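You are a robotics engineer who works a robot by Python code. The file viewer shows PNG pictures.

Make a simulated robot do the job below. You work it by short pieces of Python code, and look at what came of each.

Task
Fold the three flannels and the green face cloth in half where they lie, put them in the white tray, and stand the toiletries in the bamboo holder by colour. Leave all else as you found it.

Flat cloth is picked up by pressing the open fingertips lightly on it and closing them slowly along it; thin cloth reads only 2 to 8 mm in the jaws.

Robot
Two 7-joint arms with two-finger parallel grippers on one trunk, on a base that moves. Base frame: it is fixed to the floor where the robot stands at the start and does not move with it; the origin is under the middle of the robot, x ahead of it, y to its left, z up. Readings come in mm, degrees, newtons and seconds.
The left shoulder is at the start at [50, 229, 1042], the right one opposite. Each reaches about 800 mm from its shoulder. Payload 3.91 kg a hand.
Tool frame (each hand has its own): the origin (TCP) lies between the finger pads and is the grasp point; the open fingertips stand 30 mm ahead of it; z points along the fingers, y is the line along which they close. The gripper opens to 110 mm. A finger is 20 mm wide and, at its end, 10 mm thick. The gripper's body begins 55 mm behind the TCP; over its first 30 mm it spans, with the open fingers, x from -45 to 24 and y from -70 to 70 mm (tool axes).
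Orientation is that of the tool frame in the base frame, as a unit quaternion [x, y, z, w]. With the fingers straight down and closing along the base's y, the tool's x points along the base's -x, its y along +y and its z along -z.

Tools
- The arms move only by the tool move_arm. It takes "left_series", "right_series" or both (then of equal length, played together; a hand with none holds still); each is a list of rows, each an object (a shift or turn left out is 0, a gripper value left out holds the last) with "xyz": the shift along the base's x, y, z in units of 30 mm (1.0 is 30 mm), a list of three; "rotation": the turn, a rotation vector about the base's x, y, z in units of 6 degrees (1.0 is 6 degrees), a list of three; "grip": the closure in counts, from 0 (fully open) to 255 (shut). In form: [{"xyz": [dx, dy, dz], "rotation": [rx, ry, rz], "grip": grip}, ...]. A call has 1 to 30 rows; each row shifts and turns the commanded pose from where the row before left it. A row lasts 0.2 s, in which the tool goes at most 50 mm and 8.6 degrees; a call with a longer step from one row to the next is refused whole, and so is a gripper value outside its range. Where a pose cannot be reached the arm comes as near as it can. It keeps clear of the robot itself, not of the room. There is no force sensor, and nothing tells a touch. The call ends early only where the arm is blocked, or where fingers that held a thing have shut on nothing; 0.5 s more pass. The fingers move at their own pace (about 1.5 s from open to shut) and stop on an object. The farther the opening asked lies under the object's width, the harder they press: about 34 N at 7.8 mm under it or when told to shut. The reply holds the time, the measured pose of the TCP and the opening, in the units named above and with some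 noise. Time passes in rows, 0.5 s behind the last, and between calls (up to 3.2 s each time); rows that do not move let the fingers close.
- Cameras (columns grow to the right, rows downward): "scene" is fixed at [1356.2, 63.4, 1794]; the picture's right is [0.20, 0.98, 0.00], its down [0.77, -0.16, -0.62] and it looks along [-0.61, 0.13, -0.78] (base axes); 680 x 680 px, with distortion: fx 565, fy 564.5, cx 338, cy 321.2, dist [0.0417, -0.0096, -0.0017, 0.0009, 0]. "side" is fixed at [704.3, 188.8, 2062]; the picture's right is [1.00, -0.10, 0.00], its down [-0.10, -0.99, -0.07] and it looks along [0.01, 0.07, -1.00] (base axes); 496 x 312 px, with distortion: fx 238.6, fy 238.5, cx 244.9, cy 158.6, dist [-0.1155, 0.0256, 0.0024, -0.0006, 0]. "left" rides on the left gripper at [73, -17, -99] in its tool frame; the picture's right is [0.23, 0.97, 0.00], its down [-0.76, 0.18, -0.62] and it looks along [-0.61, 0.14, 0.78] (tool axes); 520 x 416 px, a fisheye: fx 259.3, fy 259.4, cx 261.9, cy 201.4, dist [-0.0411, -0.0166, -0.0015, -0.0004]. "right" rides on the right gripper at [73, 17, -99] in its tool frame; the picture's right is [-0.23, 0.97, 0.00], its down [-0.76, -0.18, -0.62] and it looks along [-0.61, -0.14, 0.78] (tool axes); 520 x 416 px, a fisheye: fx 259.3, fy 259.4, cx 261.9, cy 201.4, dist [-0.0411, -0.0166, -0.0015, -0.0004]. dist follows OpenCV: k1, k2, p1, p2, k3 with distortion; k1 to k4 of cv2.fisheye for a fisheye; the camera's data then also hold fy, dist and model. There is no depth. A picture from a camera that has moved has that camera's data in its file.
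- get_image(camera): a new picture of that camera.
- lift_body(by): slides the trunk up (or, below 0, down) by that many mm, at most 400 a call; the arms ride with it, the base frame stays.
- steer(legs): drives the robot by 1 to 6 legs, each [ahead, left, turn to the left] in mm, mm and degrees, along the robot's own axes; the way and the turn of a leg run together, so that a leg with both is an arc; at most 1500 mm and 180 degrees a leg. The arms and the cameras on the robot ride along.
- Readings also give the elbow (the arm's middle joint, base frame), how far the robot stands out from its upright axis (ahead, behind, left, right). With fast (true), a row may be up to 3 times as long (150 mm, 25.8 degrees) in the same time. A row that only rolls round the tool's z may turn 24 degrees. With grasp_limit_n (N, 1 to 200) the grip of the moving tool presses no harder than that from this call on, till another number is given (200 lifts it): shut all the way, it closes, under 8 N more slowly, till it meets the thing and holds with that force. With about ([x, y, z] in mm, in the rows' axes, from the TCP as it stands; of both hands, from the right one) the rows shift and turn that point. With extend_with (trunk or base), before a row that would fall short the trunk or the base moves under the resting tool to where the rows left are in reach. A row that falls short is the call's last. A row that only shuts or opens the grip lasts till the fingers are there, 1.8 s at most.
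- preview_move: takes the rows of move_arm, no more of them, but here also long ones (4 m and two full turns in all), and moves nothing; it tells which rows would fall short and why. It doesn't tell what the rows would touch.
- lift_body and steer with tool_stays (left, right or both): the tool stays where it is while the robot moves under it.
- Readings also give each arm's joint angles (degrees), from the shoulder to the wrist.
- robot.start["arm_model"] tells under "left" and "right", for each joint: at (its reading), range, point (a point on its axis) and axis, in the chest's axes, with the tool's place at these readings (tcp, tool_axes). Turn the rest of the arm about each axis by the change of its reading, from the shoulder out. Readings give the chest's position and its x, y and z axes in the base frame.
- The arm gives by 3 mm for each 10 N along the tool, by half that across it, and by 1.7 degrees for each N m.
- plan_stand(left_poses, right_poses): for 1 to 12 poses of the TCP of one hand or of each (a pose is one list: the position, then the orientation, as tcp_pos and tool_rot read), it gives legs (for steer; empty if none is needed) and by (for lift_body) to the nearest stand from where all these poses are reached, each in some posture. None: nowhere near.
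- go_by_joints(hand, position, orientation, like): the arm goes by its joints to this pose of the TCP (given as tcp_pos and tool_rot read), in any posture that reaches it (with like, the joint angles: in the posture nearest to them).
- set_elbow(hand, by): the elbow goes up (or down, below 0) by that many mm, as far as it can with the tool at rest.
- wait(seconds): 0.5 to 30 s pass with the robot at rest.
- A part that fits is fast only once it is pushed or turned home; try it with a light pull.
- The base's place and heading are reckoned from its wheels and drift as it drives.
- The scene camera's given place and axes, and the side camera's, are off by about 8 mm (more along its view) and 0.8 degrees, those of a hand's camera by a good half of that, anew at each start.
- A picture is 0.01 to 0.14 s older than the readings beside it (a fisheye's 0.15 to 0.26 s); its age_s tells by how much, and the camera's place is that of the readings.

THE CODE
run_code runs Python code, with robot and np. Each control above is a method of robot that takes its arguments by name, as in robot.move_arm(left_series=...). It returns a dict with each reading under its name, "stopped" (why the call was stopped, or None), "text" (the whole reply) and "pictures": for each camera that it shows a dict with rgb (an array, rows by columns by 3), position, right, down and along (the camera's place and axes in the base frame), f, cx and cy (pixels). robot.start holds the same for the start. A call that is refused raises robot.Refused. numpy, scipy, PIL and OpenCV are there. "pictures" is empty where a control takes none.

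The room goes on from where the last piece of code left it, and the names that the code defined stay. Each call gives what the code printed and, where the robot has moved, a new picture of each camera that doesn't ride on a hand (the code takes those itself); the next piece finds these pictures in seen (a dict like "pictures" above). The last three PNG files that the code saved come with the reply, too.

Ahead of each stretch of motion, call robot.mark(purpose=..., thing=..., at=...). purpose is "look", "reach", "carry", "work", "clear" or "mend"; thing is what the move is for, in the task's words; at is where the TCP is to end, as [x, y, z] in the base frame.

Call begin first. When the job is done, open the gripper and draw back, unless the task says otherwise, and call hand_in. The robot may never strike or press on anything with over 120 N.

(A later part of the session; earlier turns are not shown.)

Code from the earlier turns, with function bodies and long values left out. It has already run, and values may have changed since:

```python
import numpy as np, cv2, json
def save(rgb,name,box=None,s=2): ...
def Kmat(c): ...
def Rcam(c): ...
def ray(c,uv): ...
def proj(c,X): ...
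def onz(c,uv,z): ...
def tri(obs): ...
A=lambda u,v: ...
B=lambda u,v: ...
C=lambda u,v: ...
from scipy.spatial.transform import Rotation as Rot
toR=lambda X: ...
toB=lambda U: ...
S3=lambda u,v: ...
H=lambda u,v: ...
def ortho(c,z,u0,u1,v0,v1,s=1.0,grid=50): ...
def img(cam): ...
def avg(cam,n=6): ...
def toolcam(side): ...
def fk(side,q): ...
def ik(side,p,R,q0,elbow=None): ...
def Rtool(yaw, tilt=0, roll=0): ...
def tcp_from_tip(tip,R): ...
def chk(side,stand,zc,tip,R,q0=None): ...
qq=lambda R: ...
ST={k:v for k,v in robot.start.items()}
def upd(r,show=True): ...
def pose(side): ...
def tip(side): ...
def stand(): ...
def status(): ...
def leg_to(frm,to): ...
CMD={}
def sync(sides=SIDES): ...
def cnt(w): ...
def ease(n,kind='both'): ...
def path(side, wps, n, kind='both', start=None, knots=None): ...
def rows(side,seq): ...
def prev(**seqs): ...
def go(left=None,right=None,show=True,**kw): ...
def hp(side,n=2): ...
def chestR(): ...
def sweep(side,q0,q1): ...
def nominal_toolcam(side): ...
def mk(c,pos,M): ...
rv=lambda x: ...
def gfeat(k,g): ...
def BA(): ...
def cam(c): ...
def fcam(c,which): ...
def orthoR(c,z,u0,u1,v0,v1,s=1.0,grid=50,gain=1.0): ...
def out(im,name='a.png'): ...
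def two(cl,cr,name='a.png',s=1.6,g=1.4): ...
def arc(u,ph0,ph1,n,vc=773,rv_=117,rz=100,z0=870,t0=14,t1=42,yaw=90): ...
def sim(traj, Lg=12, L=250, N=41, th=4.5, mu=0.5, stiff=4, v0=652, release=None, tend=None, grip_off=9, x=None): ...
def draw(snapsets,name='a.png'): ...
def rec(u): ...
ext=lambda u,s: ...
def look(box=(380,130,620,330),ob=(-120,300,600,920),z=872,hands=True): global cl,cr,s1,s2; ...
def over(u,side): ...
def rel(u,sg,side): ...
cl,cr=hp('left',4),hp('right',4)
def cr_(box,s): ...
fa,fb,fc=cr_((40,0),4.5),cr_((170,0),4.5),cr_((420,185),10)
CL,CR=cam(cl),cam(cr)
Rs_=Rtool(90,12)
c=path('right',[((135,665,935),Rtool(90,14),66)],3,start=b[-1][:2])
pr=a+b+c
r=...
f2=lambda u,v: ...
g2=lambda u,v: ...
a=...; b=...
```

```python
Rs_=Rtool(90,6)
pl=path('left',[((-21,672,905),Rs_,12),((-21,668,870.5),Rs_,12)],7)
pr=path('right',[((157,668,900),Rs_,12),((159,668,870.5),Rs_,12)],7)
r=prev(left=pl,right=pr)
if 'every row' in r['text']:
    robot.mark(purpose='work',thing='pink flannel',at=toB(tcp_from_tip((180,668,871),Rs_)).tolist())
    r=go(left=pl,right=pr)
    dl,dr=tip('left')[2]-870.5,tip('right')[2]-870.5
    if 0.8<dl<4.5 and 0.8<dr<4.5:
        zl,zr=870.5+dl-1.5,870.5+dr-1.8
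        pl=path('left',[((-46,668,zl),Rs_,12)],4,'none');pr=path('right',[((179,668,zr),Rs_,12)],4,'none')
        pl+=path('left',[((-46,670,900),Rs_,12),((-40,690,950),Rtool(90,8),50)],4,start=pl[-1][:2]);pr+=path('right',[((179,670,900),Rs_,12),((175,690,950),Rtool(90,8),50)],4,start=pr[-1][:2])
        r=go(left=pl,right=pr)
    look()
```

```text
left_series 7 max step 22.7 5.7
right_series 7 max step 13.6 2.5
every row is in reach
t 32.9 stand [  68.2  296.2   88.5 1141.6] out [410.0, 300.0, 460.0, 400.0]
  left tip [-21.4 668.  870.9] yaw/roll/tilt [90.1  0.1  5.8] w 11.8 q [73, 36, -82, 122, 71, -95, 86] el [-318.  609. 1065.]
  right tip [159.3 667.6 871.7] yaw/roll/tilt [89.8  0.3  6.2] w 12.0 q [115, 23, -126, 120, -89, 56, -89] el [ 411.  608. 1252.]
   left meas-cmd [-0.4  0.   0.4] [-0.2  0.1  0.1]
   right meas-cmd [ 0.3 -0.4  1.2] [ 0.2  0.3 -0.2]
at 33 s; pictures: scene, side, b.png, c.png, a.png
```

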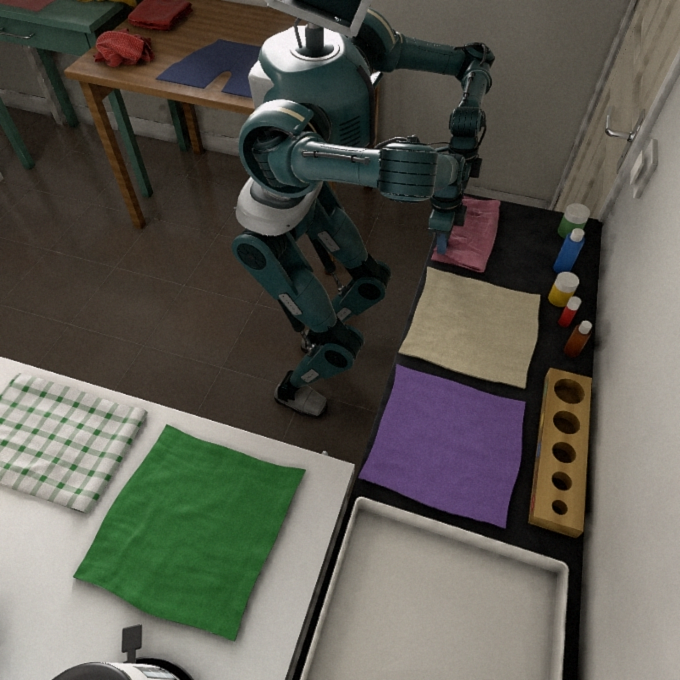

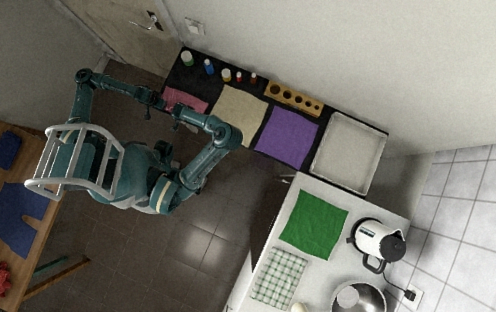

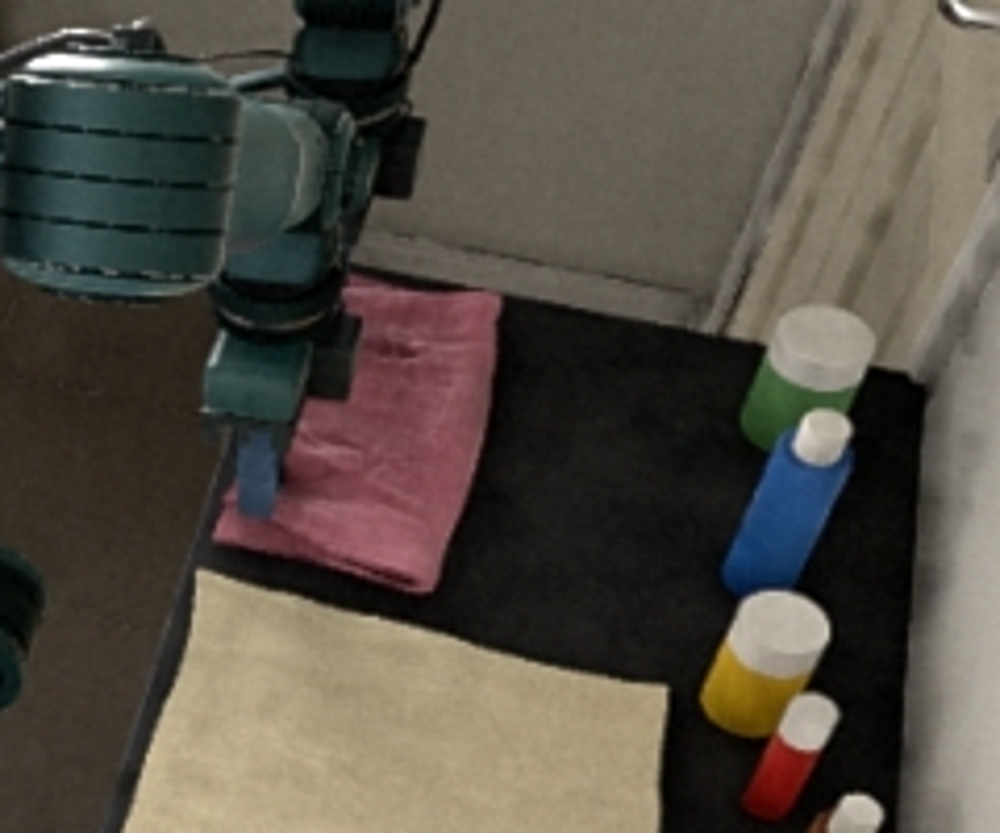

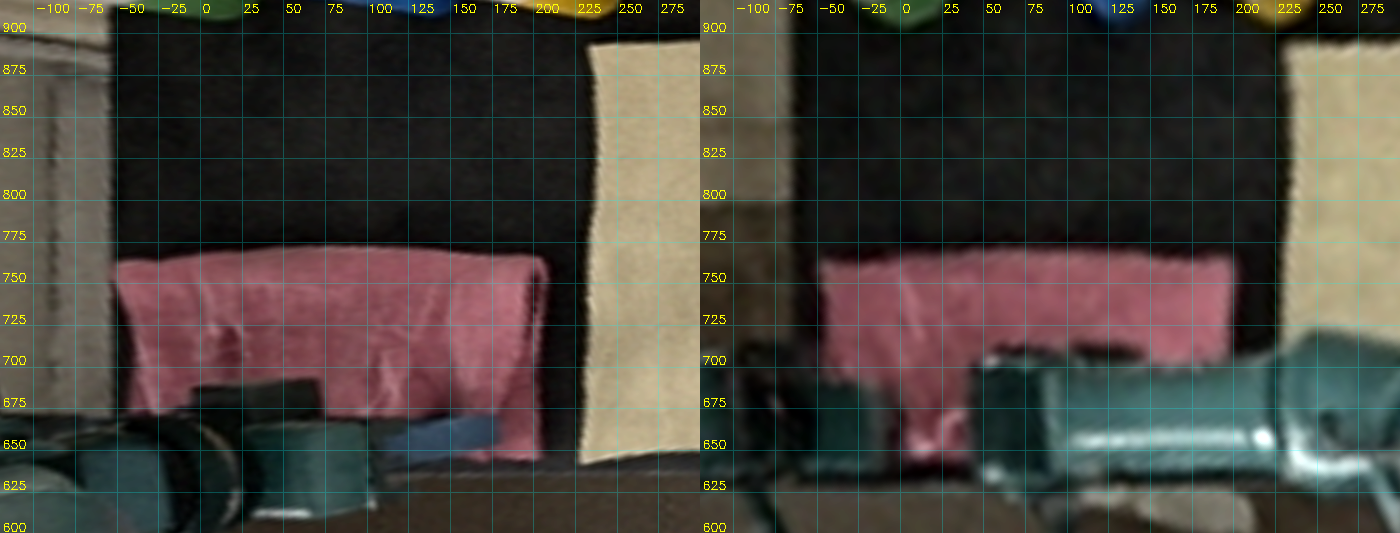

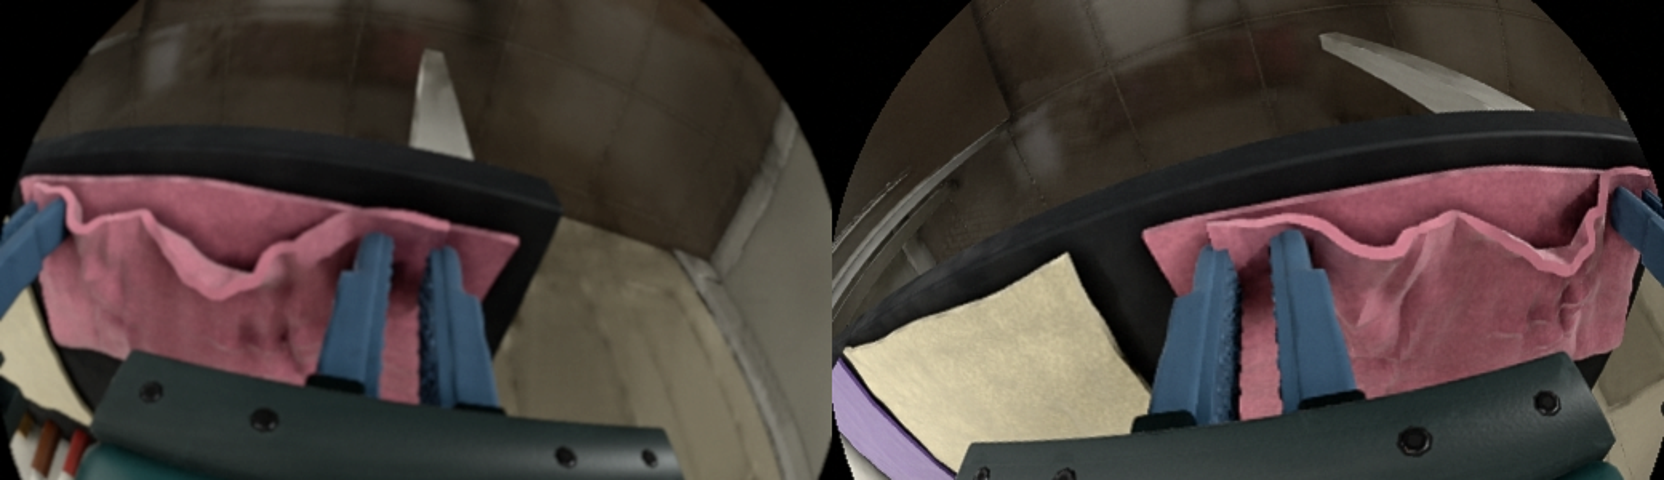

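```python
pl=path('left',[((-46,668,870),Rs_,12)],4,'none');pr=path('right',[((179,668,870),Rs_,12)],4,'none')
pl+=[((-46,668,878),Rs_,12)];pr+=[((179,668,878),Rs_,12)]
pl+=path('left',[((-44,672,905),Rs_,50),((-36,690,960),Rtool(90,6),50)],4,start=pl[-1][:2]);pr+=path('right',[((178,672,905),Rs_,50),((172,690,960),Rtool(90,6),50)],4,start=pr[-1][:2])
r=go(left=pl,right=pr)
look()
```

```text
t 35.3 stand [  68.1  296.4   88.5 1141.5] out [430.0, 300.0, 460.0, 430.0]
  left tip [-36.5 689.1 959.8] yaw/roll/tilt [90.   0.2  5.6] w 49.9 q [82, 37, -74, 120, 84, -103, 82] el [-324.  614. 1110.]
  right tip [172.7 689.9 960.3] yaw/roll/tilt [90.  -0.2  6. ] w 50.4 q [124, 28, -120, 117, -74, 66, -102] el [ 436.  576. 1290.]
   left meas-cmd [-0.5 -0.9 -0.2] [-0.4  0.2 -0. ]
   right meas-cmd [ 0.7 -0.1  0.3] [ 0.  -0.2 -0. ]
at 35 s; pictures: scene, side, b.png, c.png, a.png
```

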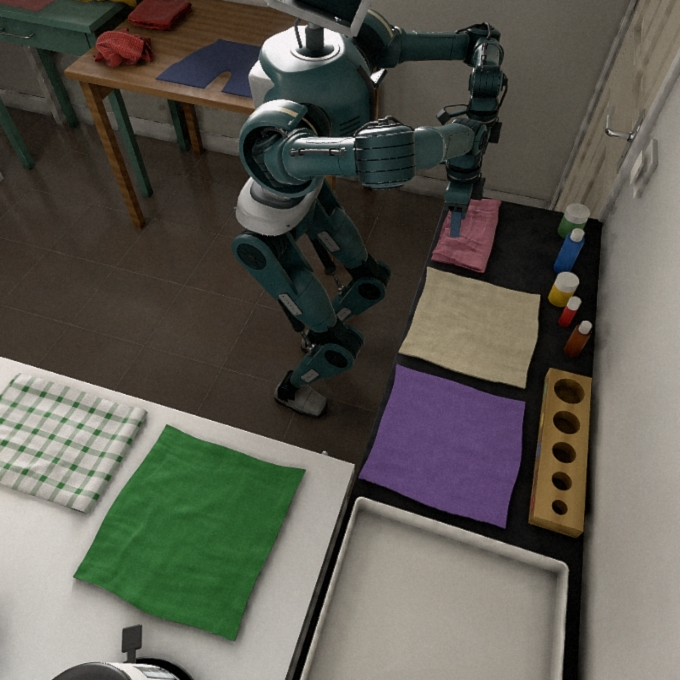

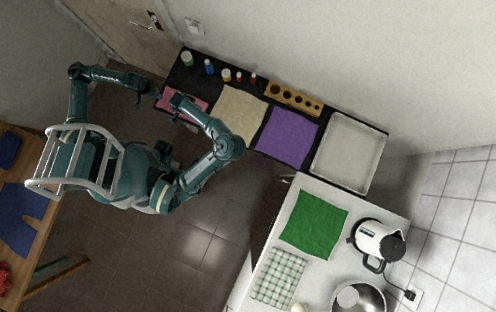

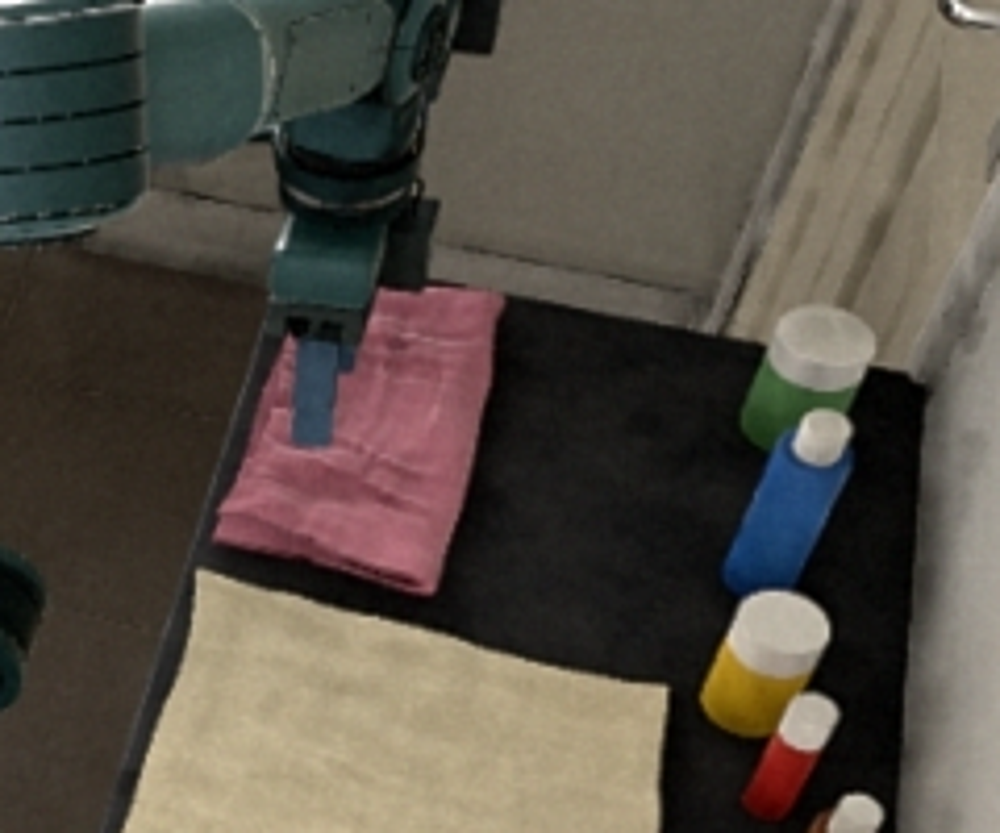

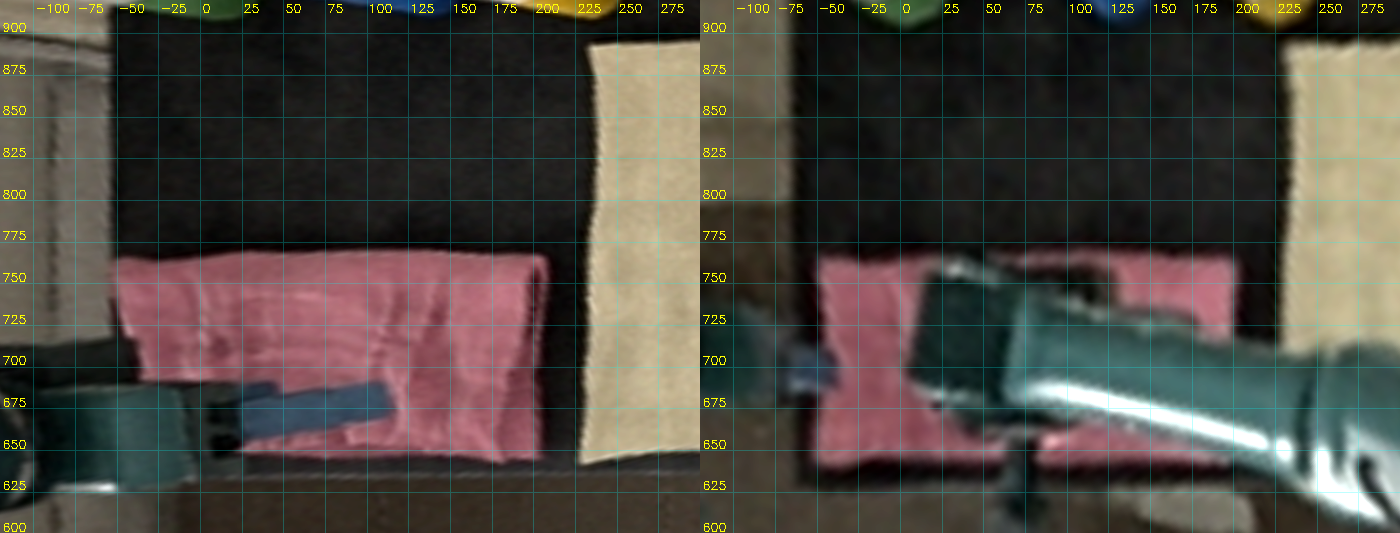

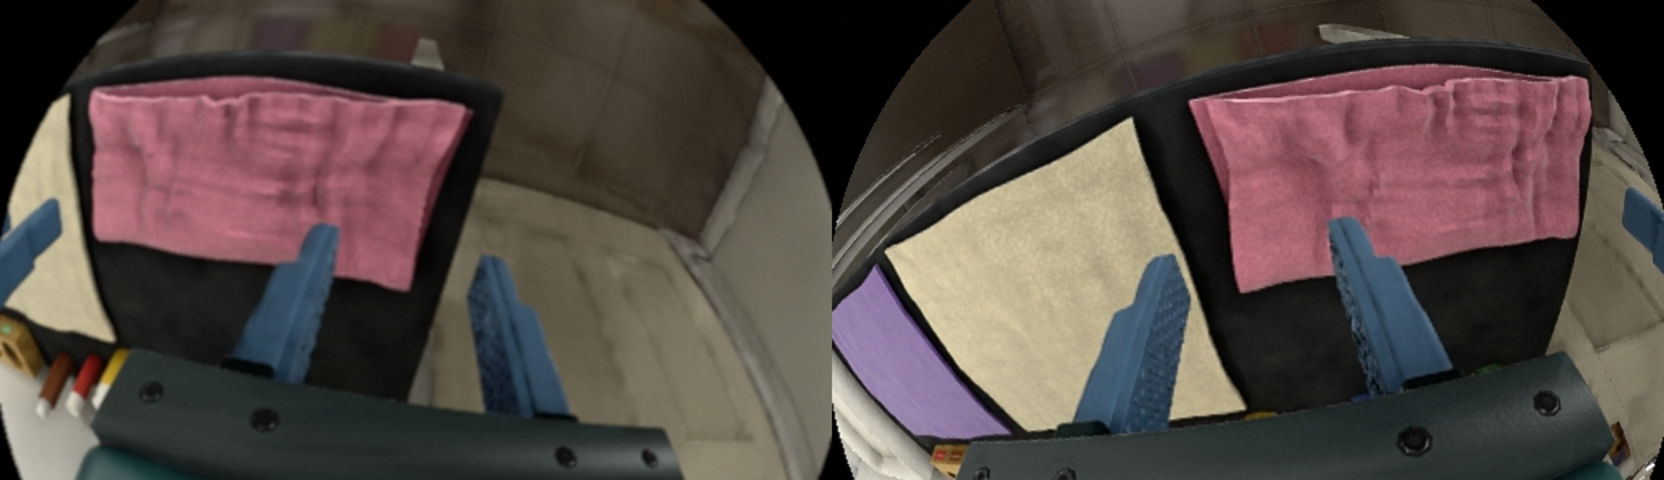

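```python
def drive(*targets,**kw):
    frm=stand()[:3];legs=[]
    for t in targets: legs.append(leg_to(frm,t));frm=np.array(t,float)
    r=upd(robot.steer(legs=legs,**kw));sync();return r
def RM(side,tilt=0,head=90):
    # closing along the heading, camera on the outer side; tilt: fingers point forward
    ax=np.array([np.sin(np.radians(head)),-np.cos(np.radians(head)),0])
    return rv(ax*tilt)@Rtool(head-90 if side=='left' else head+90)
print(RM('left',45)[:,2],RM('left')[:,0],RM('right',45)[:,2],RM('right')[:,0])
for side,u in(('left',240),('right',466)):
    q=np.array(ST[side+'_joint angles'])
    for tp,tl_ in(((u,773,930),0),((u,773,870),0),((u,805,980),10),((u,740,925),35),((u,690,885),48),((u,660,910),40)):
        q,er,m,el=chk(side,(350,275,90),1142,tp,RM(side,tl_),q);print(side,tp,q.round(0),round(er,1),round(m),el.round(0))
```

```text
[ 0.          0.70710678 -0.70710678] [-1.  0.  0.] [ 0.          0.70710678 -0.70710678] [ 1. -0.  0.]
left (240, 773, 930) [  99.   28. -102.   89.   98.  -83.  -30.] 0.0 32 [330. 357.  41.]
left (240, 773, 870) [  90.   28. -100.   88.   91.  -80.  -30.] 0.0 35 [333. 356.  -2.]
left (240, 805, 980) [ 105.   28. -101.   90.   94.  -82.  -29.] 0.0 33 [324. 359.  68.]
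left (240, 740, 925) [  93.   38. -101.  126.   51.  -81.    3.] 0.0 18 [306. 405.  11.]
left (240, 690, 885) [  80.   37. -108.  137.   20.  -94.   17.] 0.0 7 [304. 400. -51.]
left (240, 660, 910) [  96.   35. -112.  142.   40.  -90.   23.] 0.1 2 [315. 390.  19.]
right (466, 773, 930) [ 122.   20. -133.  114.  -90.   52. -172.] 120.7 0 [ 309. -321.  145.]
right (466, 773, 870) [ 122.   11. -147.  111.  -91.   35. -172.] 103.9 0 [ 319. -277.  148.]
right (466, 805, 980) [ 135.   13. -144.  113.  -90.   39. -172.] 110.4 0 [ 278. -290.  202.]
right (466, 740, 925) [ 120.   28. -130.  126. -122.   60. -162.] 0.0 10 [ 298. -363.  129.]
right (466, 690, 885) [ 104.   27. -131.  138. -153.   83. -142.] 0.0 6 [ 328. -356.   55.]
right (466, 660, 910) [ 111.   29. -126.  143. -137.   79. -146.] 0.1 1 [ 315. -366.   87.]
at 35 s; pictures: none, as the robot has not moved
```

```python
def RM(tilt=0,head=90):
    ax=np.array([np.sin(np.radians(head)),-np.cos(np.radians(head)),0])
    return rv(ax*tilt)@Rtool(head-90)
robot.mark(purpose='reach',thing='beige flannel',at=toB((466,773,900)).tolist())
drive((350,272,90))
pl=path('left',[((240,773,925),RM(),50)],12);pr=path('right',[((466,773,925),RM(),50)],12)
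def ext(sq,u):
    return path('left',[((u,773,870),RM()),((u,805,980),RM(10)),((u,740,925),RM(35)),((u,690,885),RM(48)),((u,665,910),RM(40))],14,start=sq[-1][:2])
r=prev(left=pl+ext(pl,240),right=pr+ext(pr,466))
r=prev(left=pl,right=pr)
```

```text
t 38.5 stand [ 348.1  271.4   89.8 1141.3] out [430.0, 300.0, 460.0, 430.0]
  left tip [234.4 661.2 959.3] yaw/roll/tilt [91.3  0.2  5.5] w 49.9 q [82, 37, -74, 120, 84, -103, 82] el [ -51.  580. 1110.]
  right tip [443.  667.  960.1] yaw/roll/tilt [91.3 -0.3  6.1] w 50.4 q [124, 28, -120, 117, -74, 66, -102] el [ 709.  560. 1290.]
left_series 26 max step 47.0 9.0
right_series 26 max step 47.0 9.0
every row is in reach
left_series 12 max step 11.8 9.0
right_series 12 max step 11.5 9.0
every row is in reach
at 38 s; pictures: scene, side
```

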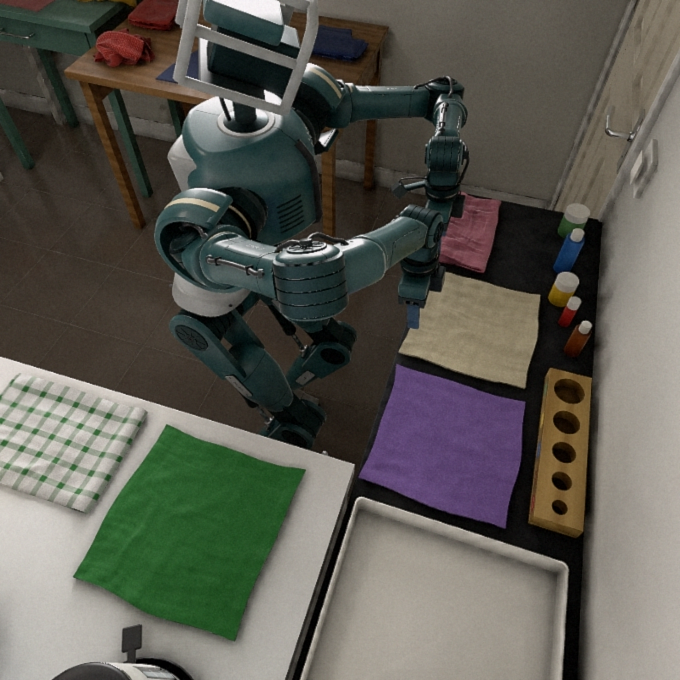

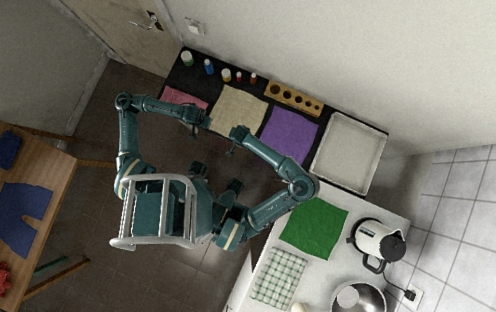

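```python
cl0,cr0=hp('left'),hp('right')
pl=path('left',[((240,773,935),RM(),50)],13);pr=path('right',[((466,773,935),RM(),50)],13)
r=go(left=pl,right=pr)
cl,cr=hp('left'),hp('right');two(cl,cr)
out(np.hstack([orthoR(cam(c),866,190,520,620,930,2.2,20,1.2) for c in(cl,cr)]),'b.png')
out(np.hstack([orthoR(cam(c),866,190,520,620,930,2.2,20,1.2) for c in(cl0,cr0)]),'c.png')
```

```text
t 41.5 stand [ 348.5  271.4   89.8 1140.9] out [560.0, 300.0, 420.0, 400.0]
  left tip [240.1 773.4 934.9] yaw/roll/tilt [ 0.2  0.1 -0. ] w 49.9 q [83, 28, -78, 88, 83, -99, -30] el [  -5.  605. 1112.]
  right tip [466.4 772.4 934.5] yaw/roll/tilt [-0.  -0.1  0. ] w 50.4 q [116, 22, -126, 88, -62, 67, -37] el [ 678.  588. 1262.]
   left meas-cmd [ 0.1  0.4 -0.1] [0.1 0.  0.2]
   right meas-cmd [ 0.4 -0.6 -0.5] [-0.1 -0.  -0. ]
at 41 s; pictures: scene, side, a.png, b.png, c.png
```

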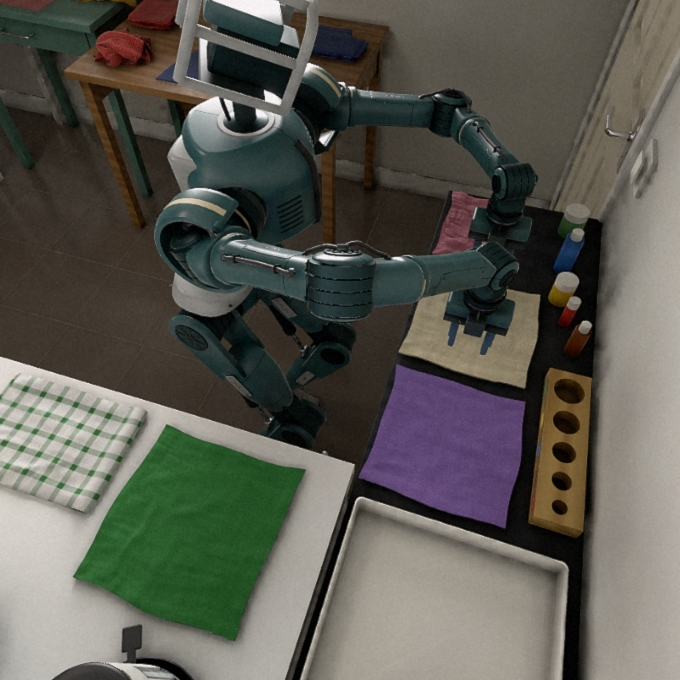

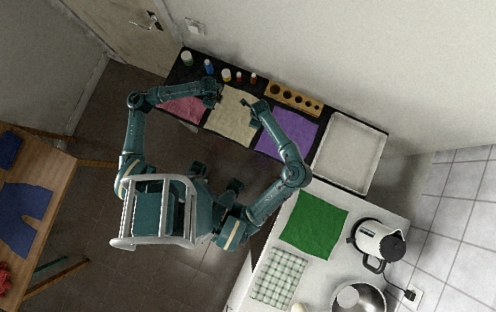

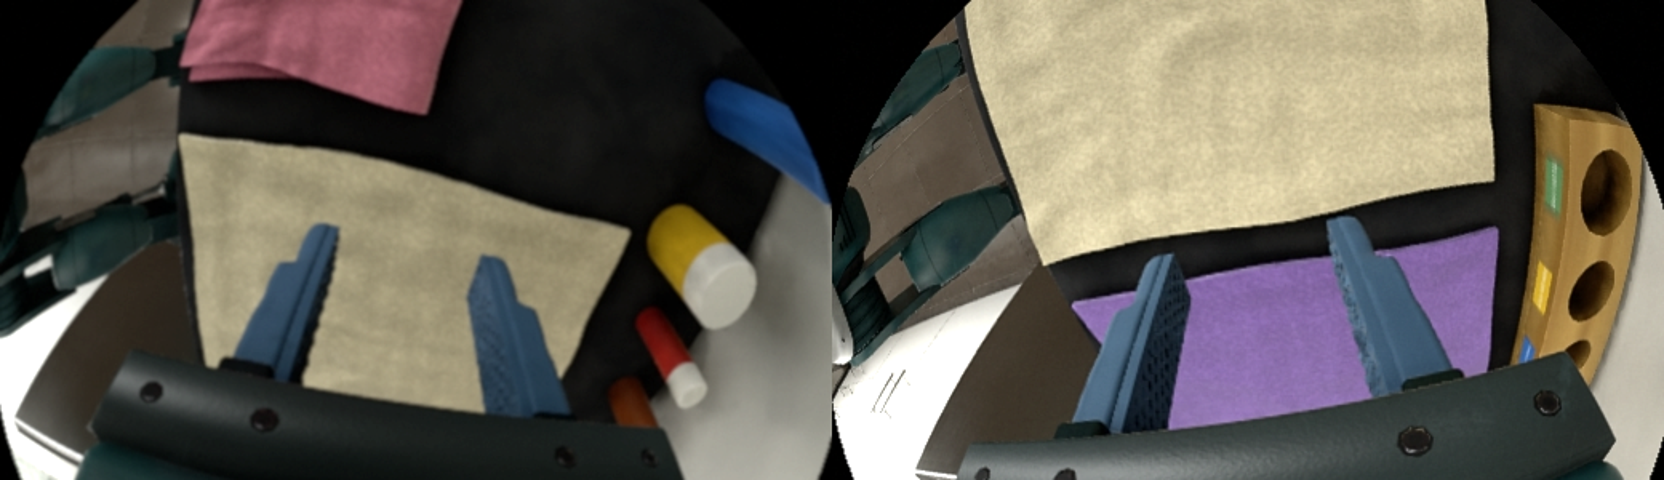

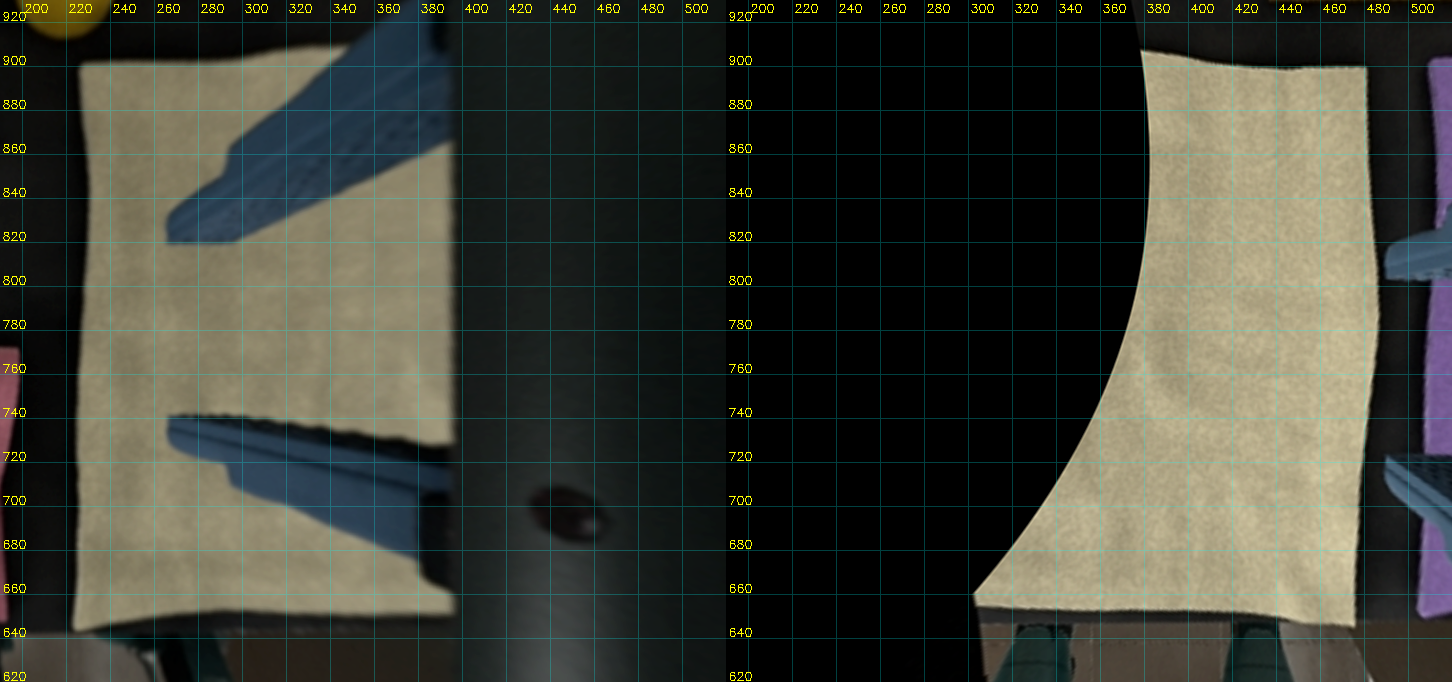

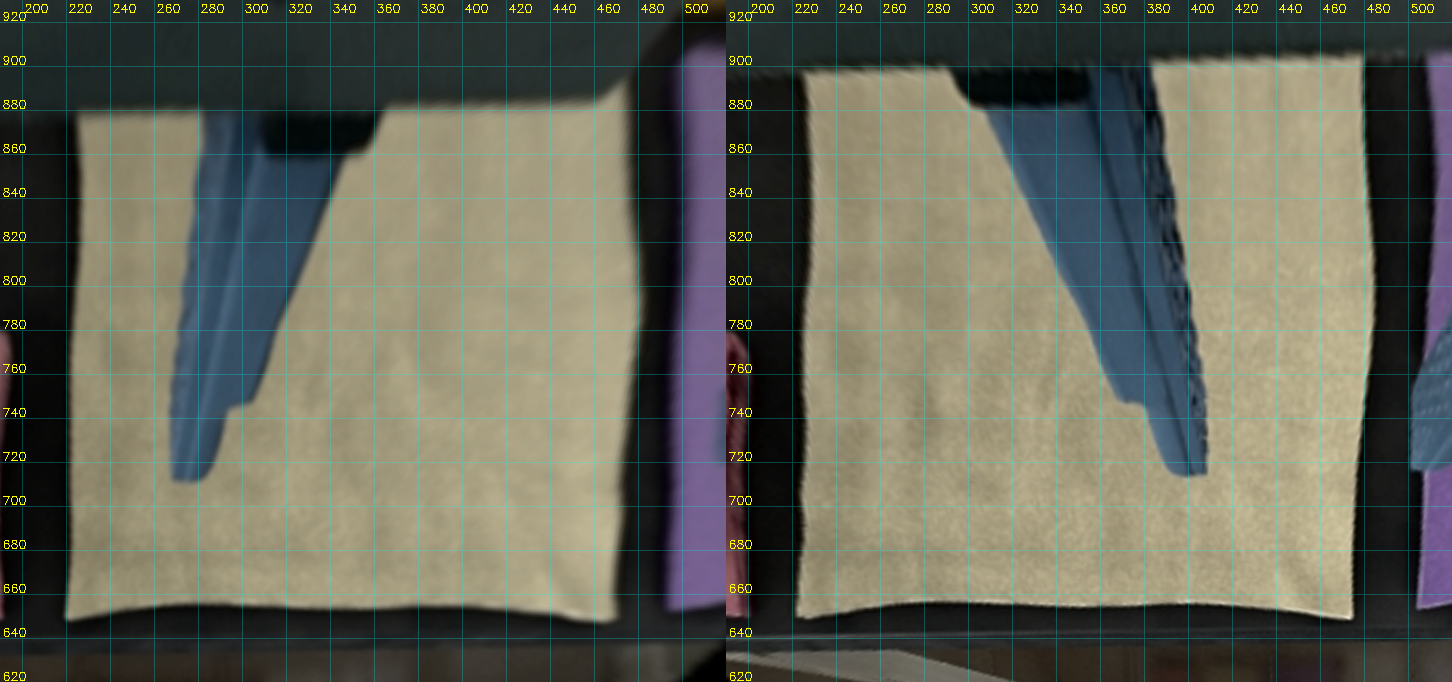

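```python
def press(targets,n=5,want=2.8,z0=None):
    # targets: side -> (u,v,zcmd,R,w). lowers, then steps down until each arm gives
    sq={s:path(s,[((t[0],t[1],t[2]+18),t[3],t[4]),(t[:3],t[3],t[4])],n) for s,t in targets.items()}
    go(**sq,show=False)
    for i in range(4):
        d={s:tip(s)[2]-CMD[s][0][2] for s in targets};print('give',{s:round(x,1) for s,x in d.items()},'z',{s:round(tip(s)[2],1) for s in targets})
        if min(d.values())>1.3: break
        go(**{s:[(CMD[s][0]-[0,0,(2.5 if d[s]<=1.3 else 0)],CMD[s][1])] for s in targets},show=False)
    return {s:tip(s)[2]-want for s in targets}
def close(z,shift=None,w0=50):
    ws=list(np.arange(w0-6,13,-6))+[0,0,0]
    sq={}
    for s in z:
        t,R=CMD[s];sh=np.zeros(3) if shift is None else np.array(shift[s],float)
        sq[s]=[(np.r_[t[:2],z[s]]+sh*min(1,(i+1)/(len(ws)-1.5)),R,w) for i,w in enumerate(ws)]
    return go(**sq)
z=press({'left':(242,773.5,865,RM(),50),'right':(468,773.5,865,RM(),50)})
robot.mark(purpose='work',thing='beige flannel',at=toB((468,690,905)).tolist())
close(z)
look(box=(370,200,610,420),ob=(150,560,600,940))
```

```text
give {'left': np.float64(3.1), 'right': np.float64(2.7)} z {'left': np.float64(868.1), 'right': np.float64(867.7)}
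STOPPED stopped in row 2 (left hand): the held thing left the tool; the commanded pose is now the measured one
t 44.3 stand [ 348.4  270.8   89.8 1140.6] out [560.0, 300.0, 420.0, 400.0]
  left tip [242.9 774.1 868.5] yaw/roll/tilt [-0.1 -0.1  0.1] w 37.0 q [78, 27, -82, 86, 79, -92, -32] el [  -4.  602. 1083.]
  right tip [468.3 774.1 868.1] yaw/roll/tilt [ 0.1  0.3 -0.2] w 37.4 q [108, 22, -126, 87, -70, 62, -35] el [ 678.  603. 1220.]
   left meas-cmd [0.9 0.6 3.2] [-0.1 -0.1 -0.1]
   right meas-cmd [0.3 0.6 3.2] [0.3 0.2 0.1]
time_s: 44.3
left_tcp_pos: [597.4, 549.0, 898.5]
left_tool_rot: [0.26, 0.966, -0.001, 0.001]
left_gripper_width: 37.0
left_joint angles: [77.8, 27.2, -81.9, 86.3, 79.3, -91.6, -31.6]
left_elbow: [297.9, 523.1, 1082.9]
right_tcp_pos: [792.6, 436.1, 898.1]
right_tool_rot: [0.258, 0.966, 0.003, -0.001]
right_gripper_width: 37.4
right_joint angles: [107.9, 21.8, -126.5, 87.3, -69.8, 62.4, -35.2]
right_elbow: [888.9, 182.9, 1219.9]
left joints allow a turn about the tool's z of: [140.0, -210.0]
right joints allow a turn about the tool's z of: [210.0, -140.0]
trunk travel left (down, up): [-361.0, 142.0]
robot x, y, heading: [440.9, 61.3, 59.6]
stands out: [560.0, 300.0, 420.0, 400.0]
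chest position: [437.1, 60.3, 1140.6]
chest axes: [[0.5031, 0.8642, 0.0006], [-0.8642, 0.5031, 0.0], [-0.0003, -0.0006, 1.0]]
stopped in row 2 (left hand): the held thing left the tool; the commanded pose is now the measured one
at 44 s; pictures: scene, side, b.png, c.png, a.png
```

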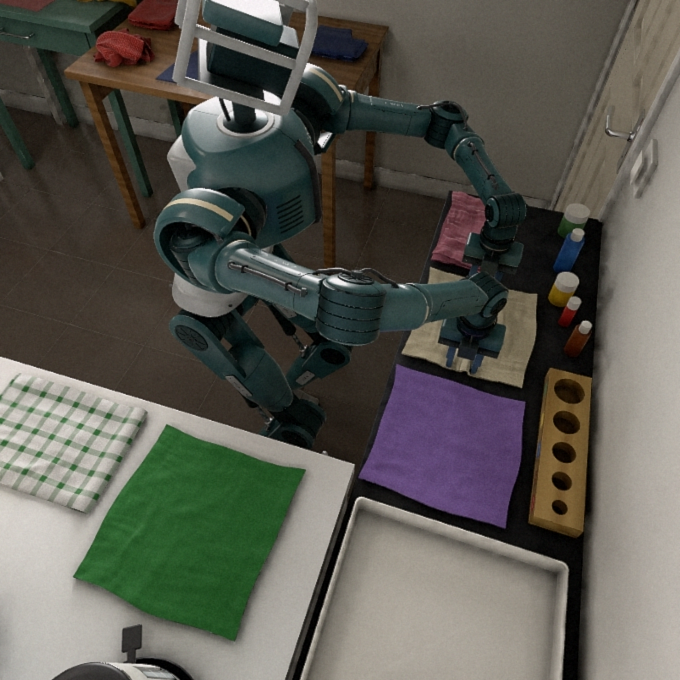

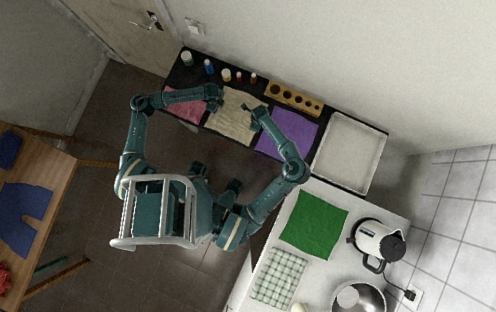

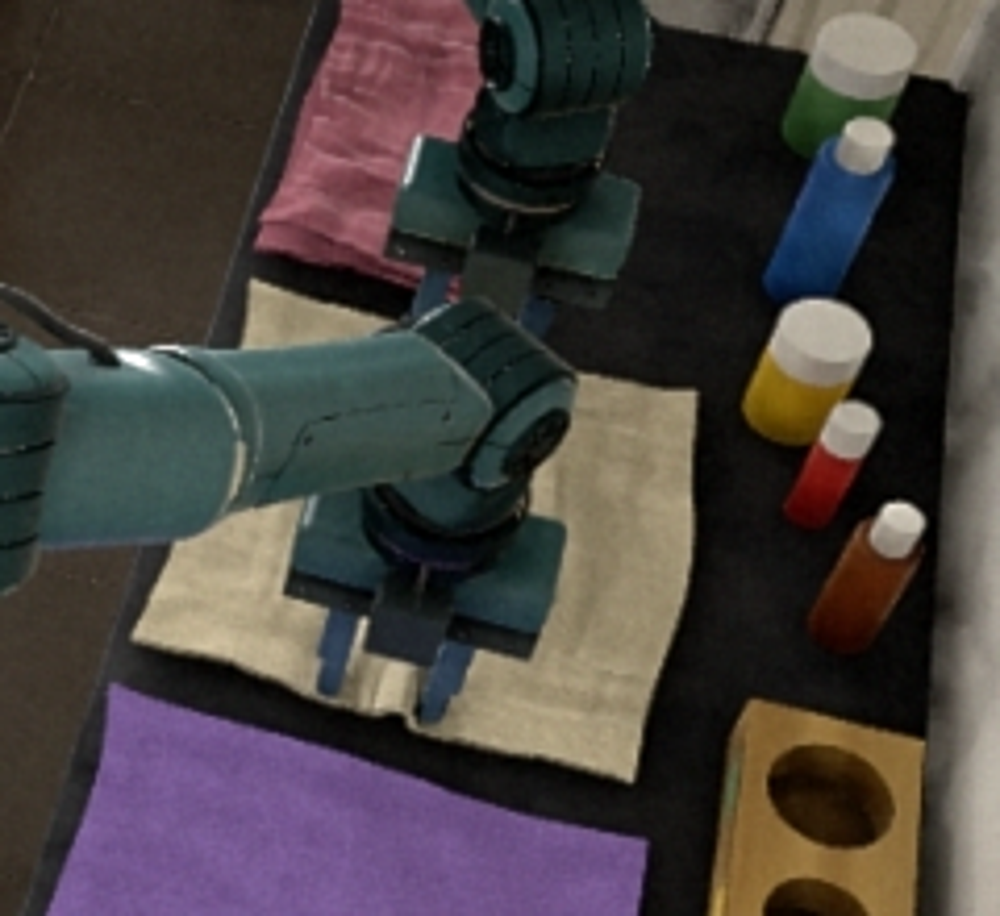

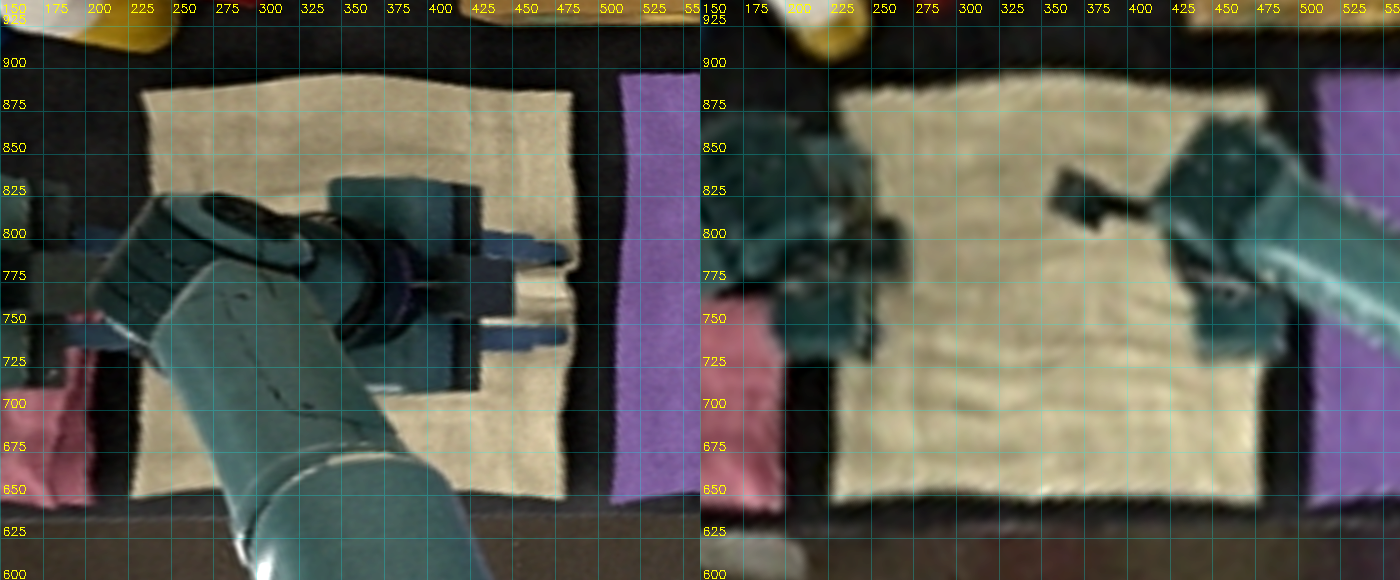

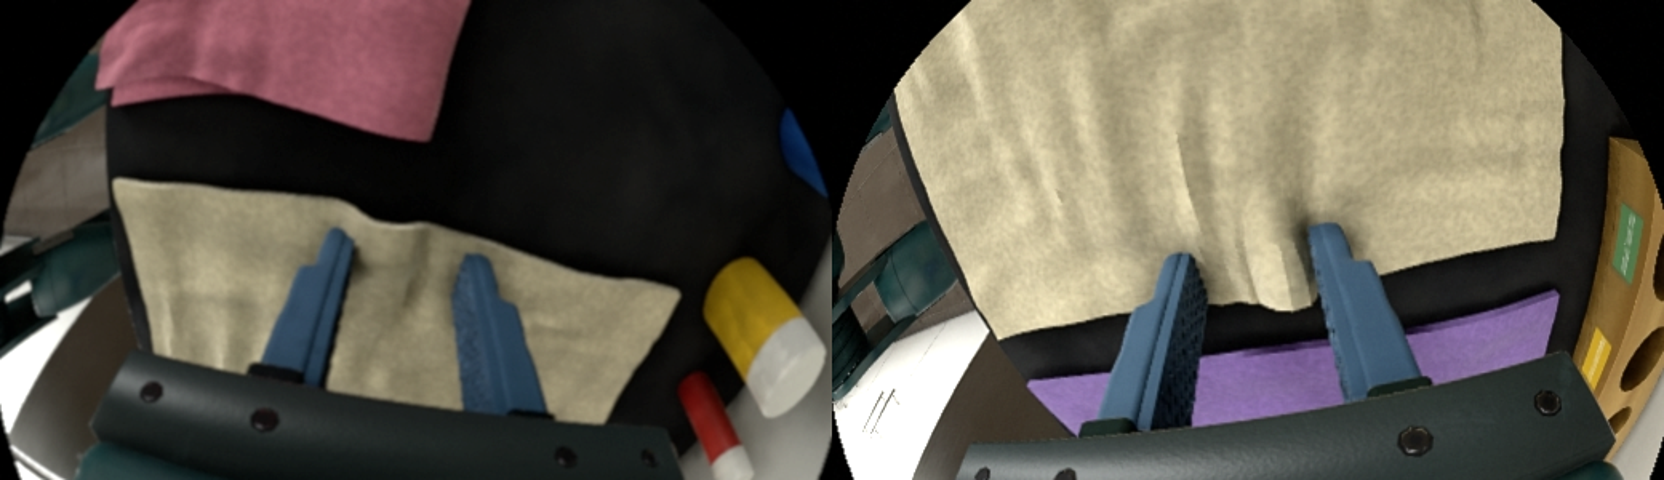

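```python
def go(left=None,right=None,show=True,**kw):
    seqs={s:q for s,q in(('left',left),('right',right)) if q is not None}
    a={s+'_series':rows(s,q) for s,q in seqs.items()}
    r=upd(robot.move_arm(**a,**kw),show)
    for s,q in seqs.items():
        CMD[s]=(np.array(q[-1][0],float),q[-1][1])
        e=tip(s)-CMD[s][0]
        if show: print('  ',s,'meas-cmd',e.round(1),np.degrees(Rot.from_matrix(pose(s)[1]@CMD[s][1].T).as_rotvec()).round(1))
    if r.get('stopped'): sync(tuple(seqs))
    return r
sync()
ws=[37,31,25,19,13,0,0,0]
r=go(left=[((242,773.5,865.5),RM(),w) for w in ws],right=[((468,773.5,865.2),RM(),w) for w in ws])
look(box=(370,200,610,420),ob=(150,560,600,940))
```

```text
STOPPED stopped in row 4 (left hand): the held thing left the tool; the commanded pose is now the measured one
t 46.2 stand [ 348.6  270.4   89.8 1140.7] out [560.0, 300.0, 420.0, 400.0]
  left tip [242.8 773.5 868.6] yaw/roll/tilt [0.1 0.1 0.2] w 18.4 q [78, 27, -82, 87, 79, -92, -31] el [  -4.  601. 1083.]
  right tip [467.8 775.8 868.1] yaw/roll/tilt [-0.1  0.2 -0.1] w 17.4 q [108, 21, -126, 86, -70, 63, -35] el [ 676.  604. 1219.]
   left meas-cmd [ 0.8 -0.   3.1] [ 0.1 -0.2  0.1]
   right meas-cmd [-0.2  2.3  2.9] [ 0.2  0.1 -0.1]
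at 46 s; pictures: scene, side, b.png, c.png, a.png
```

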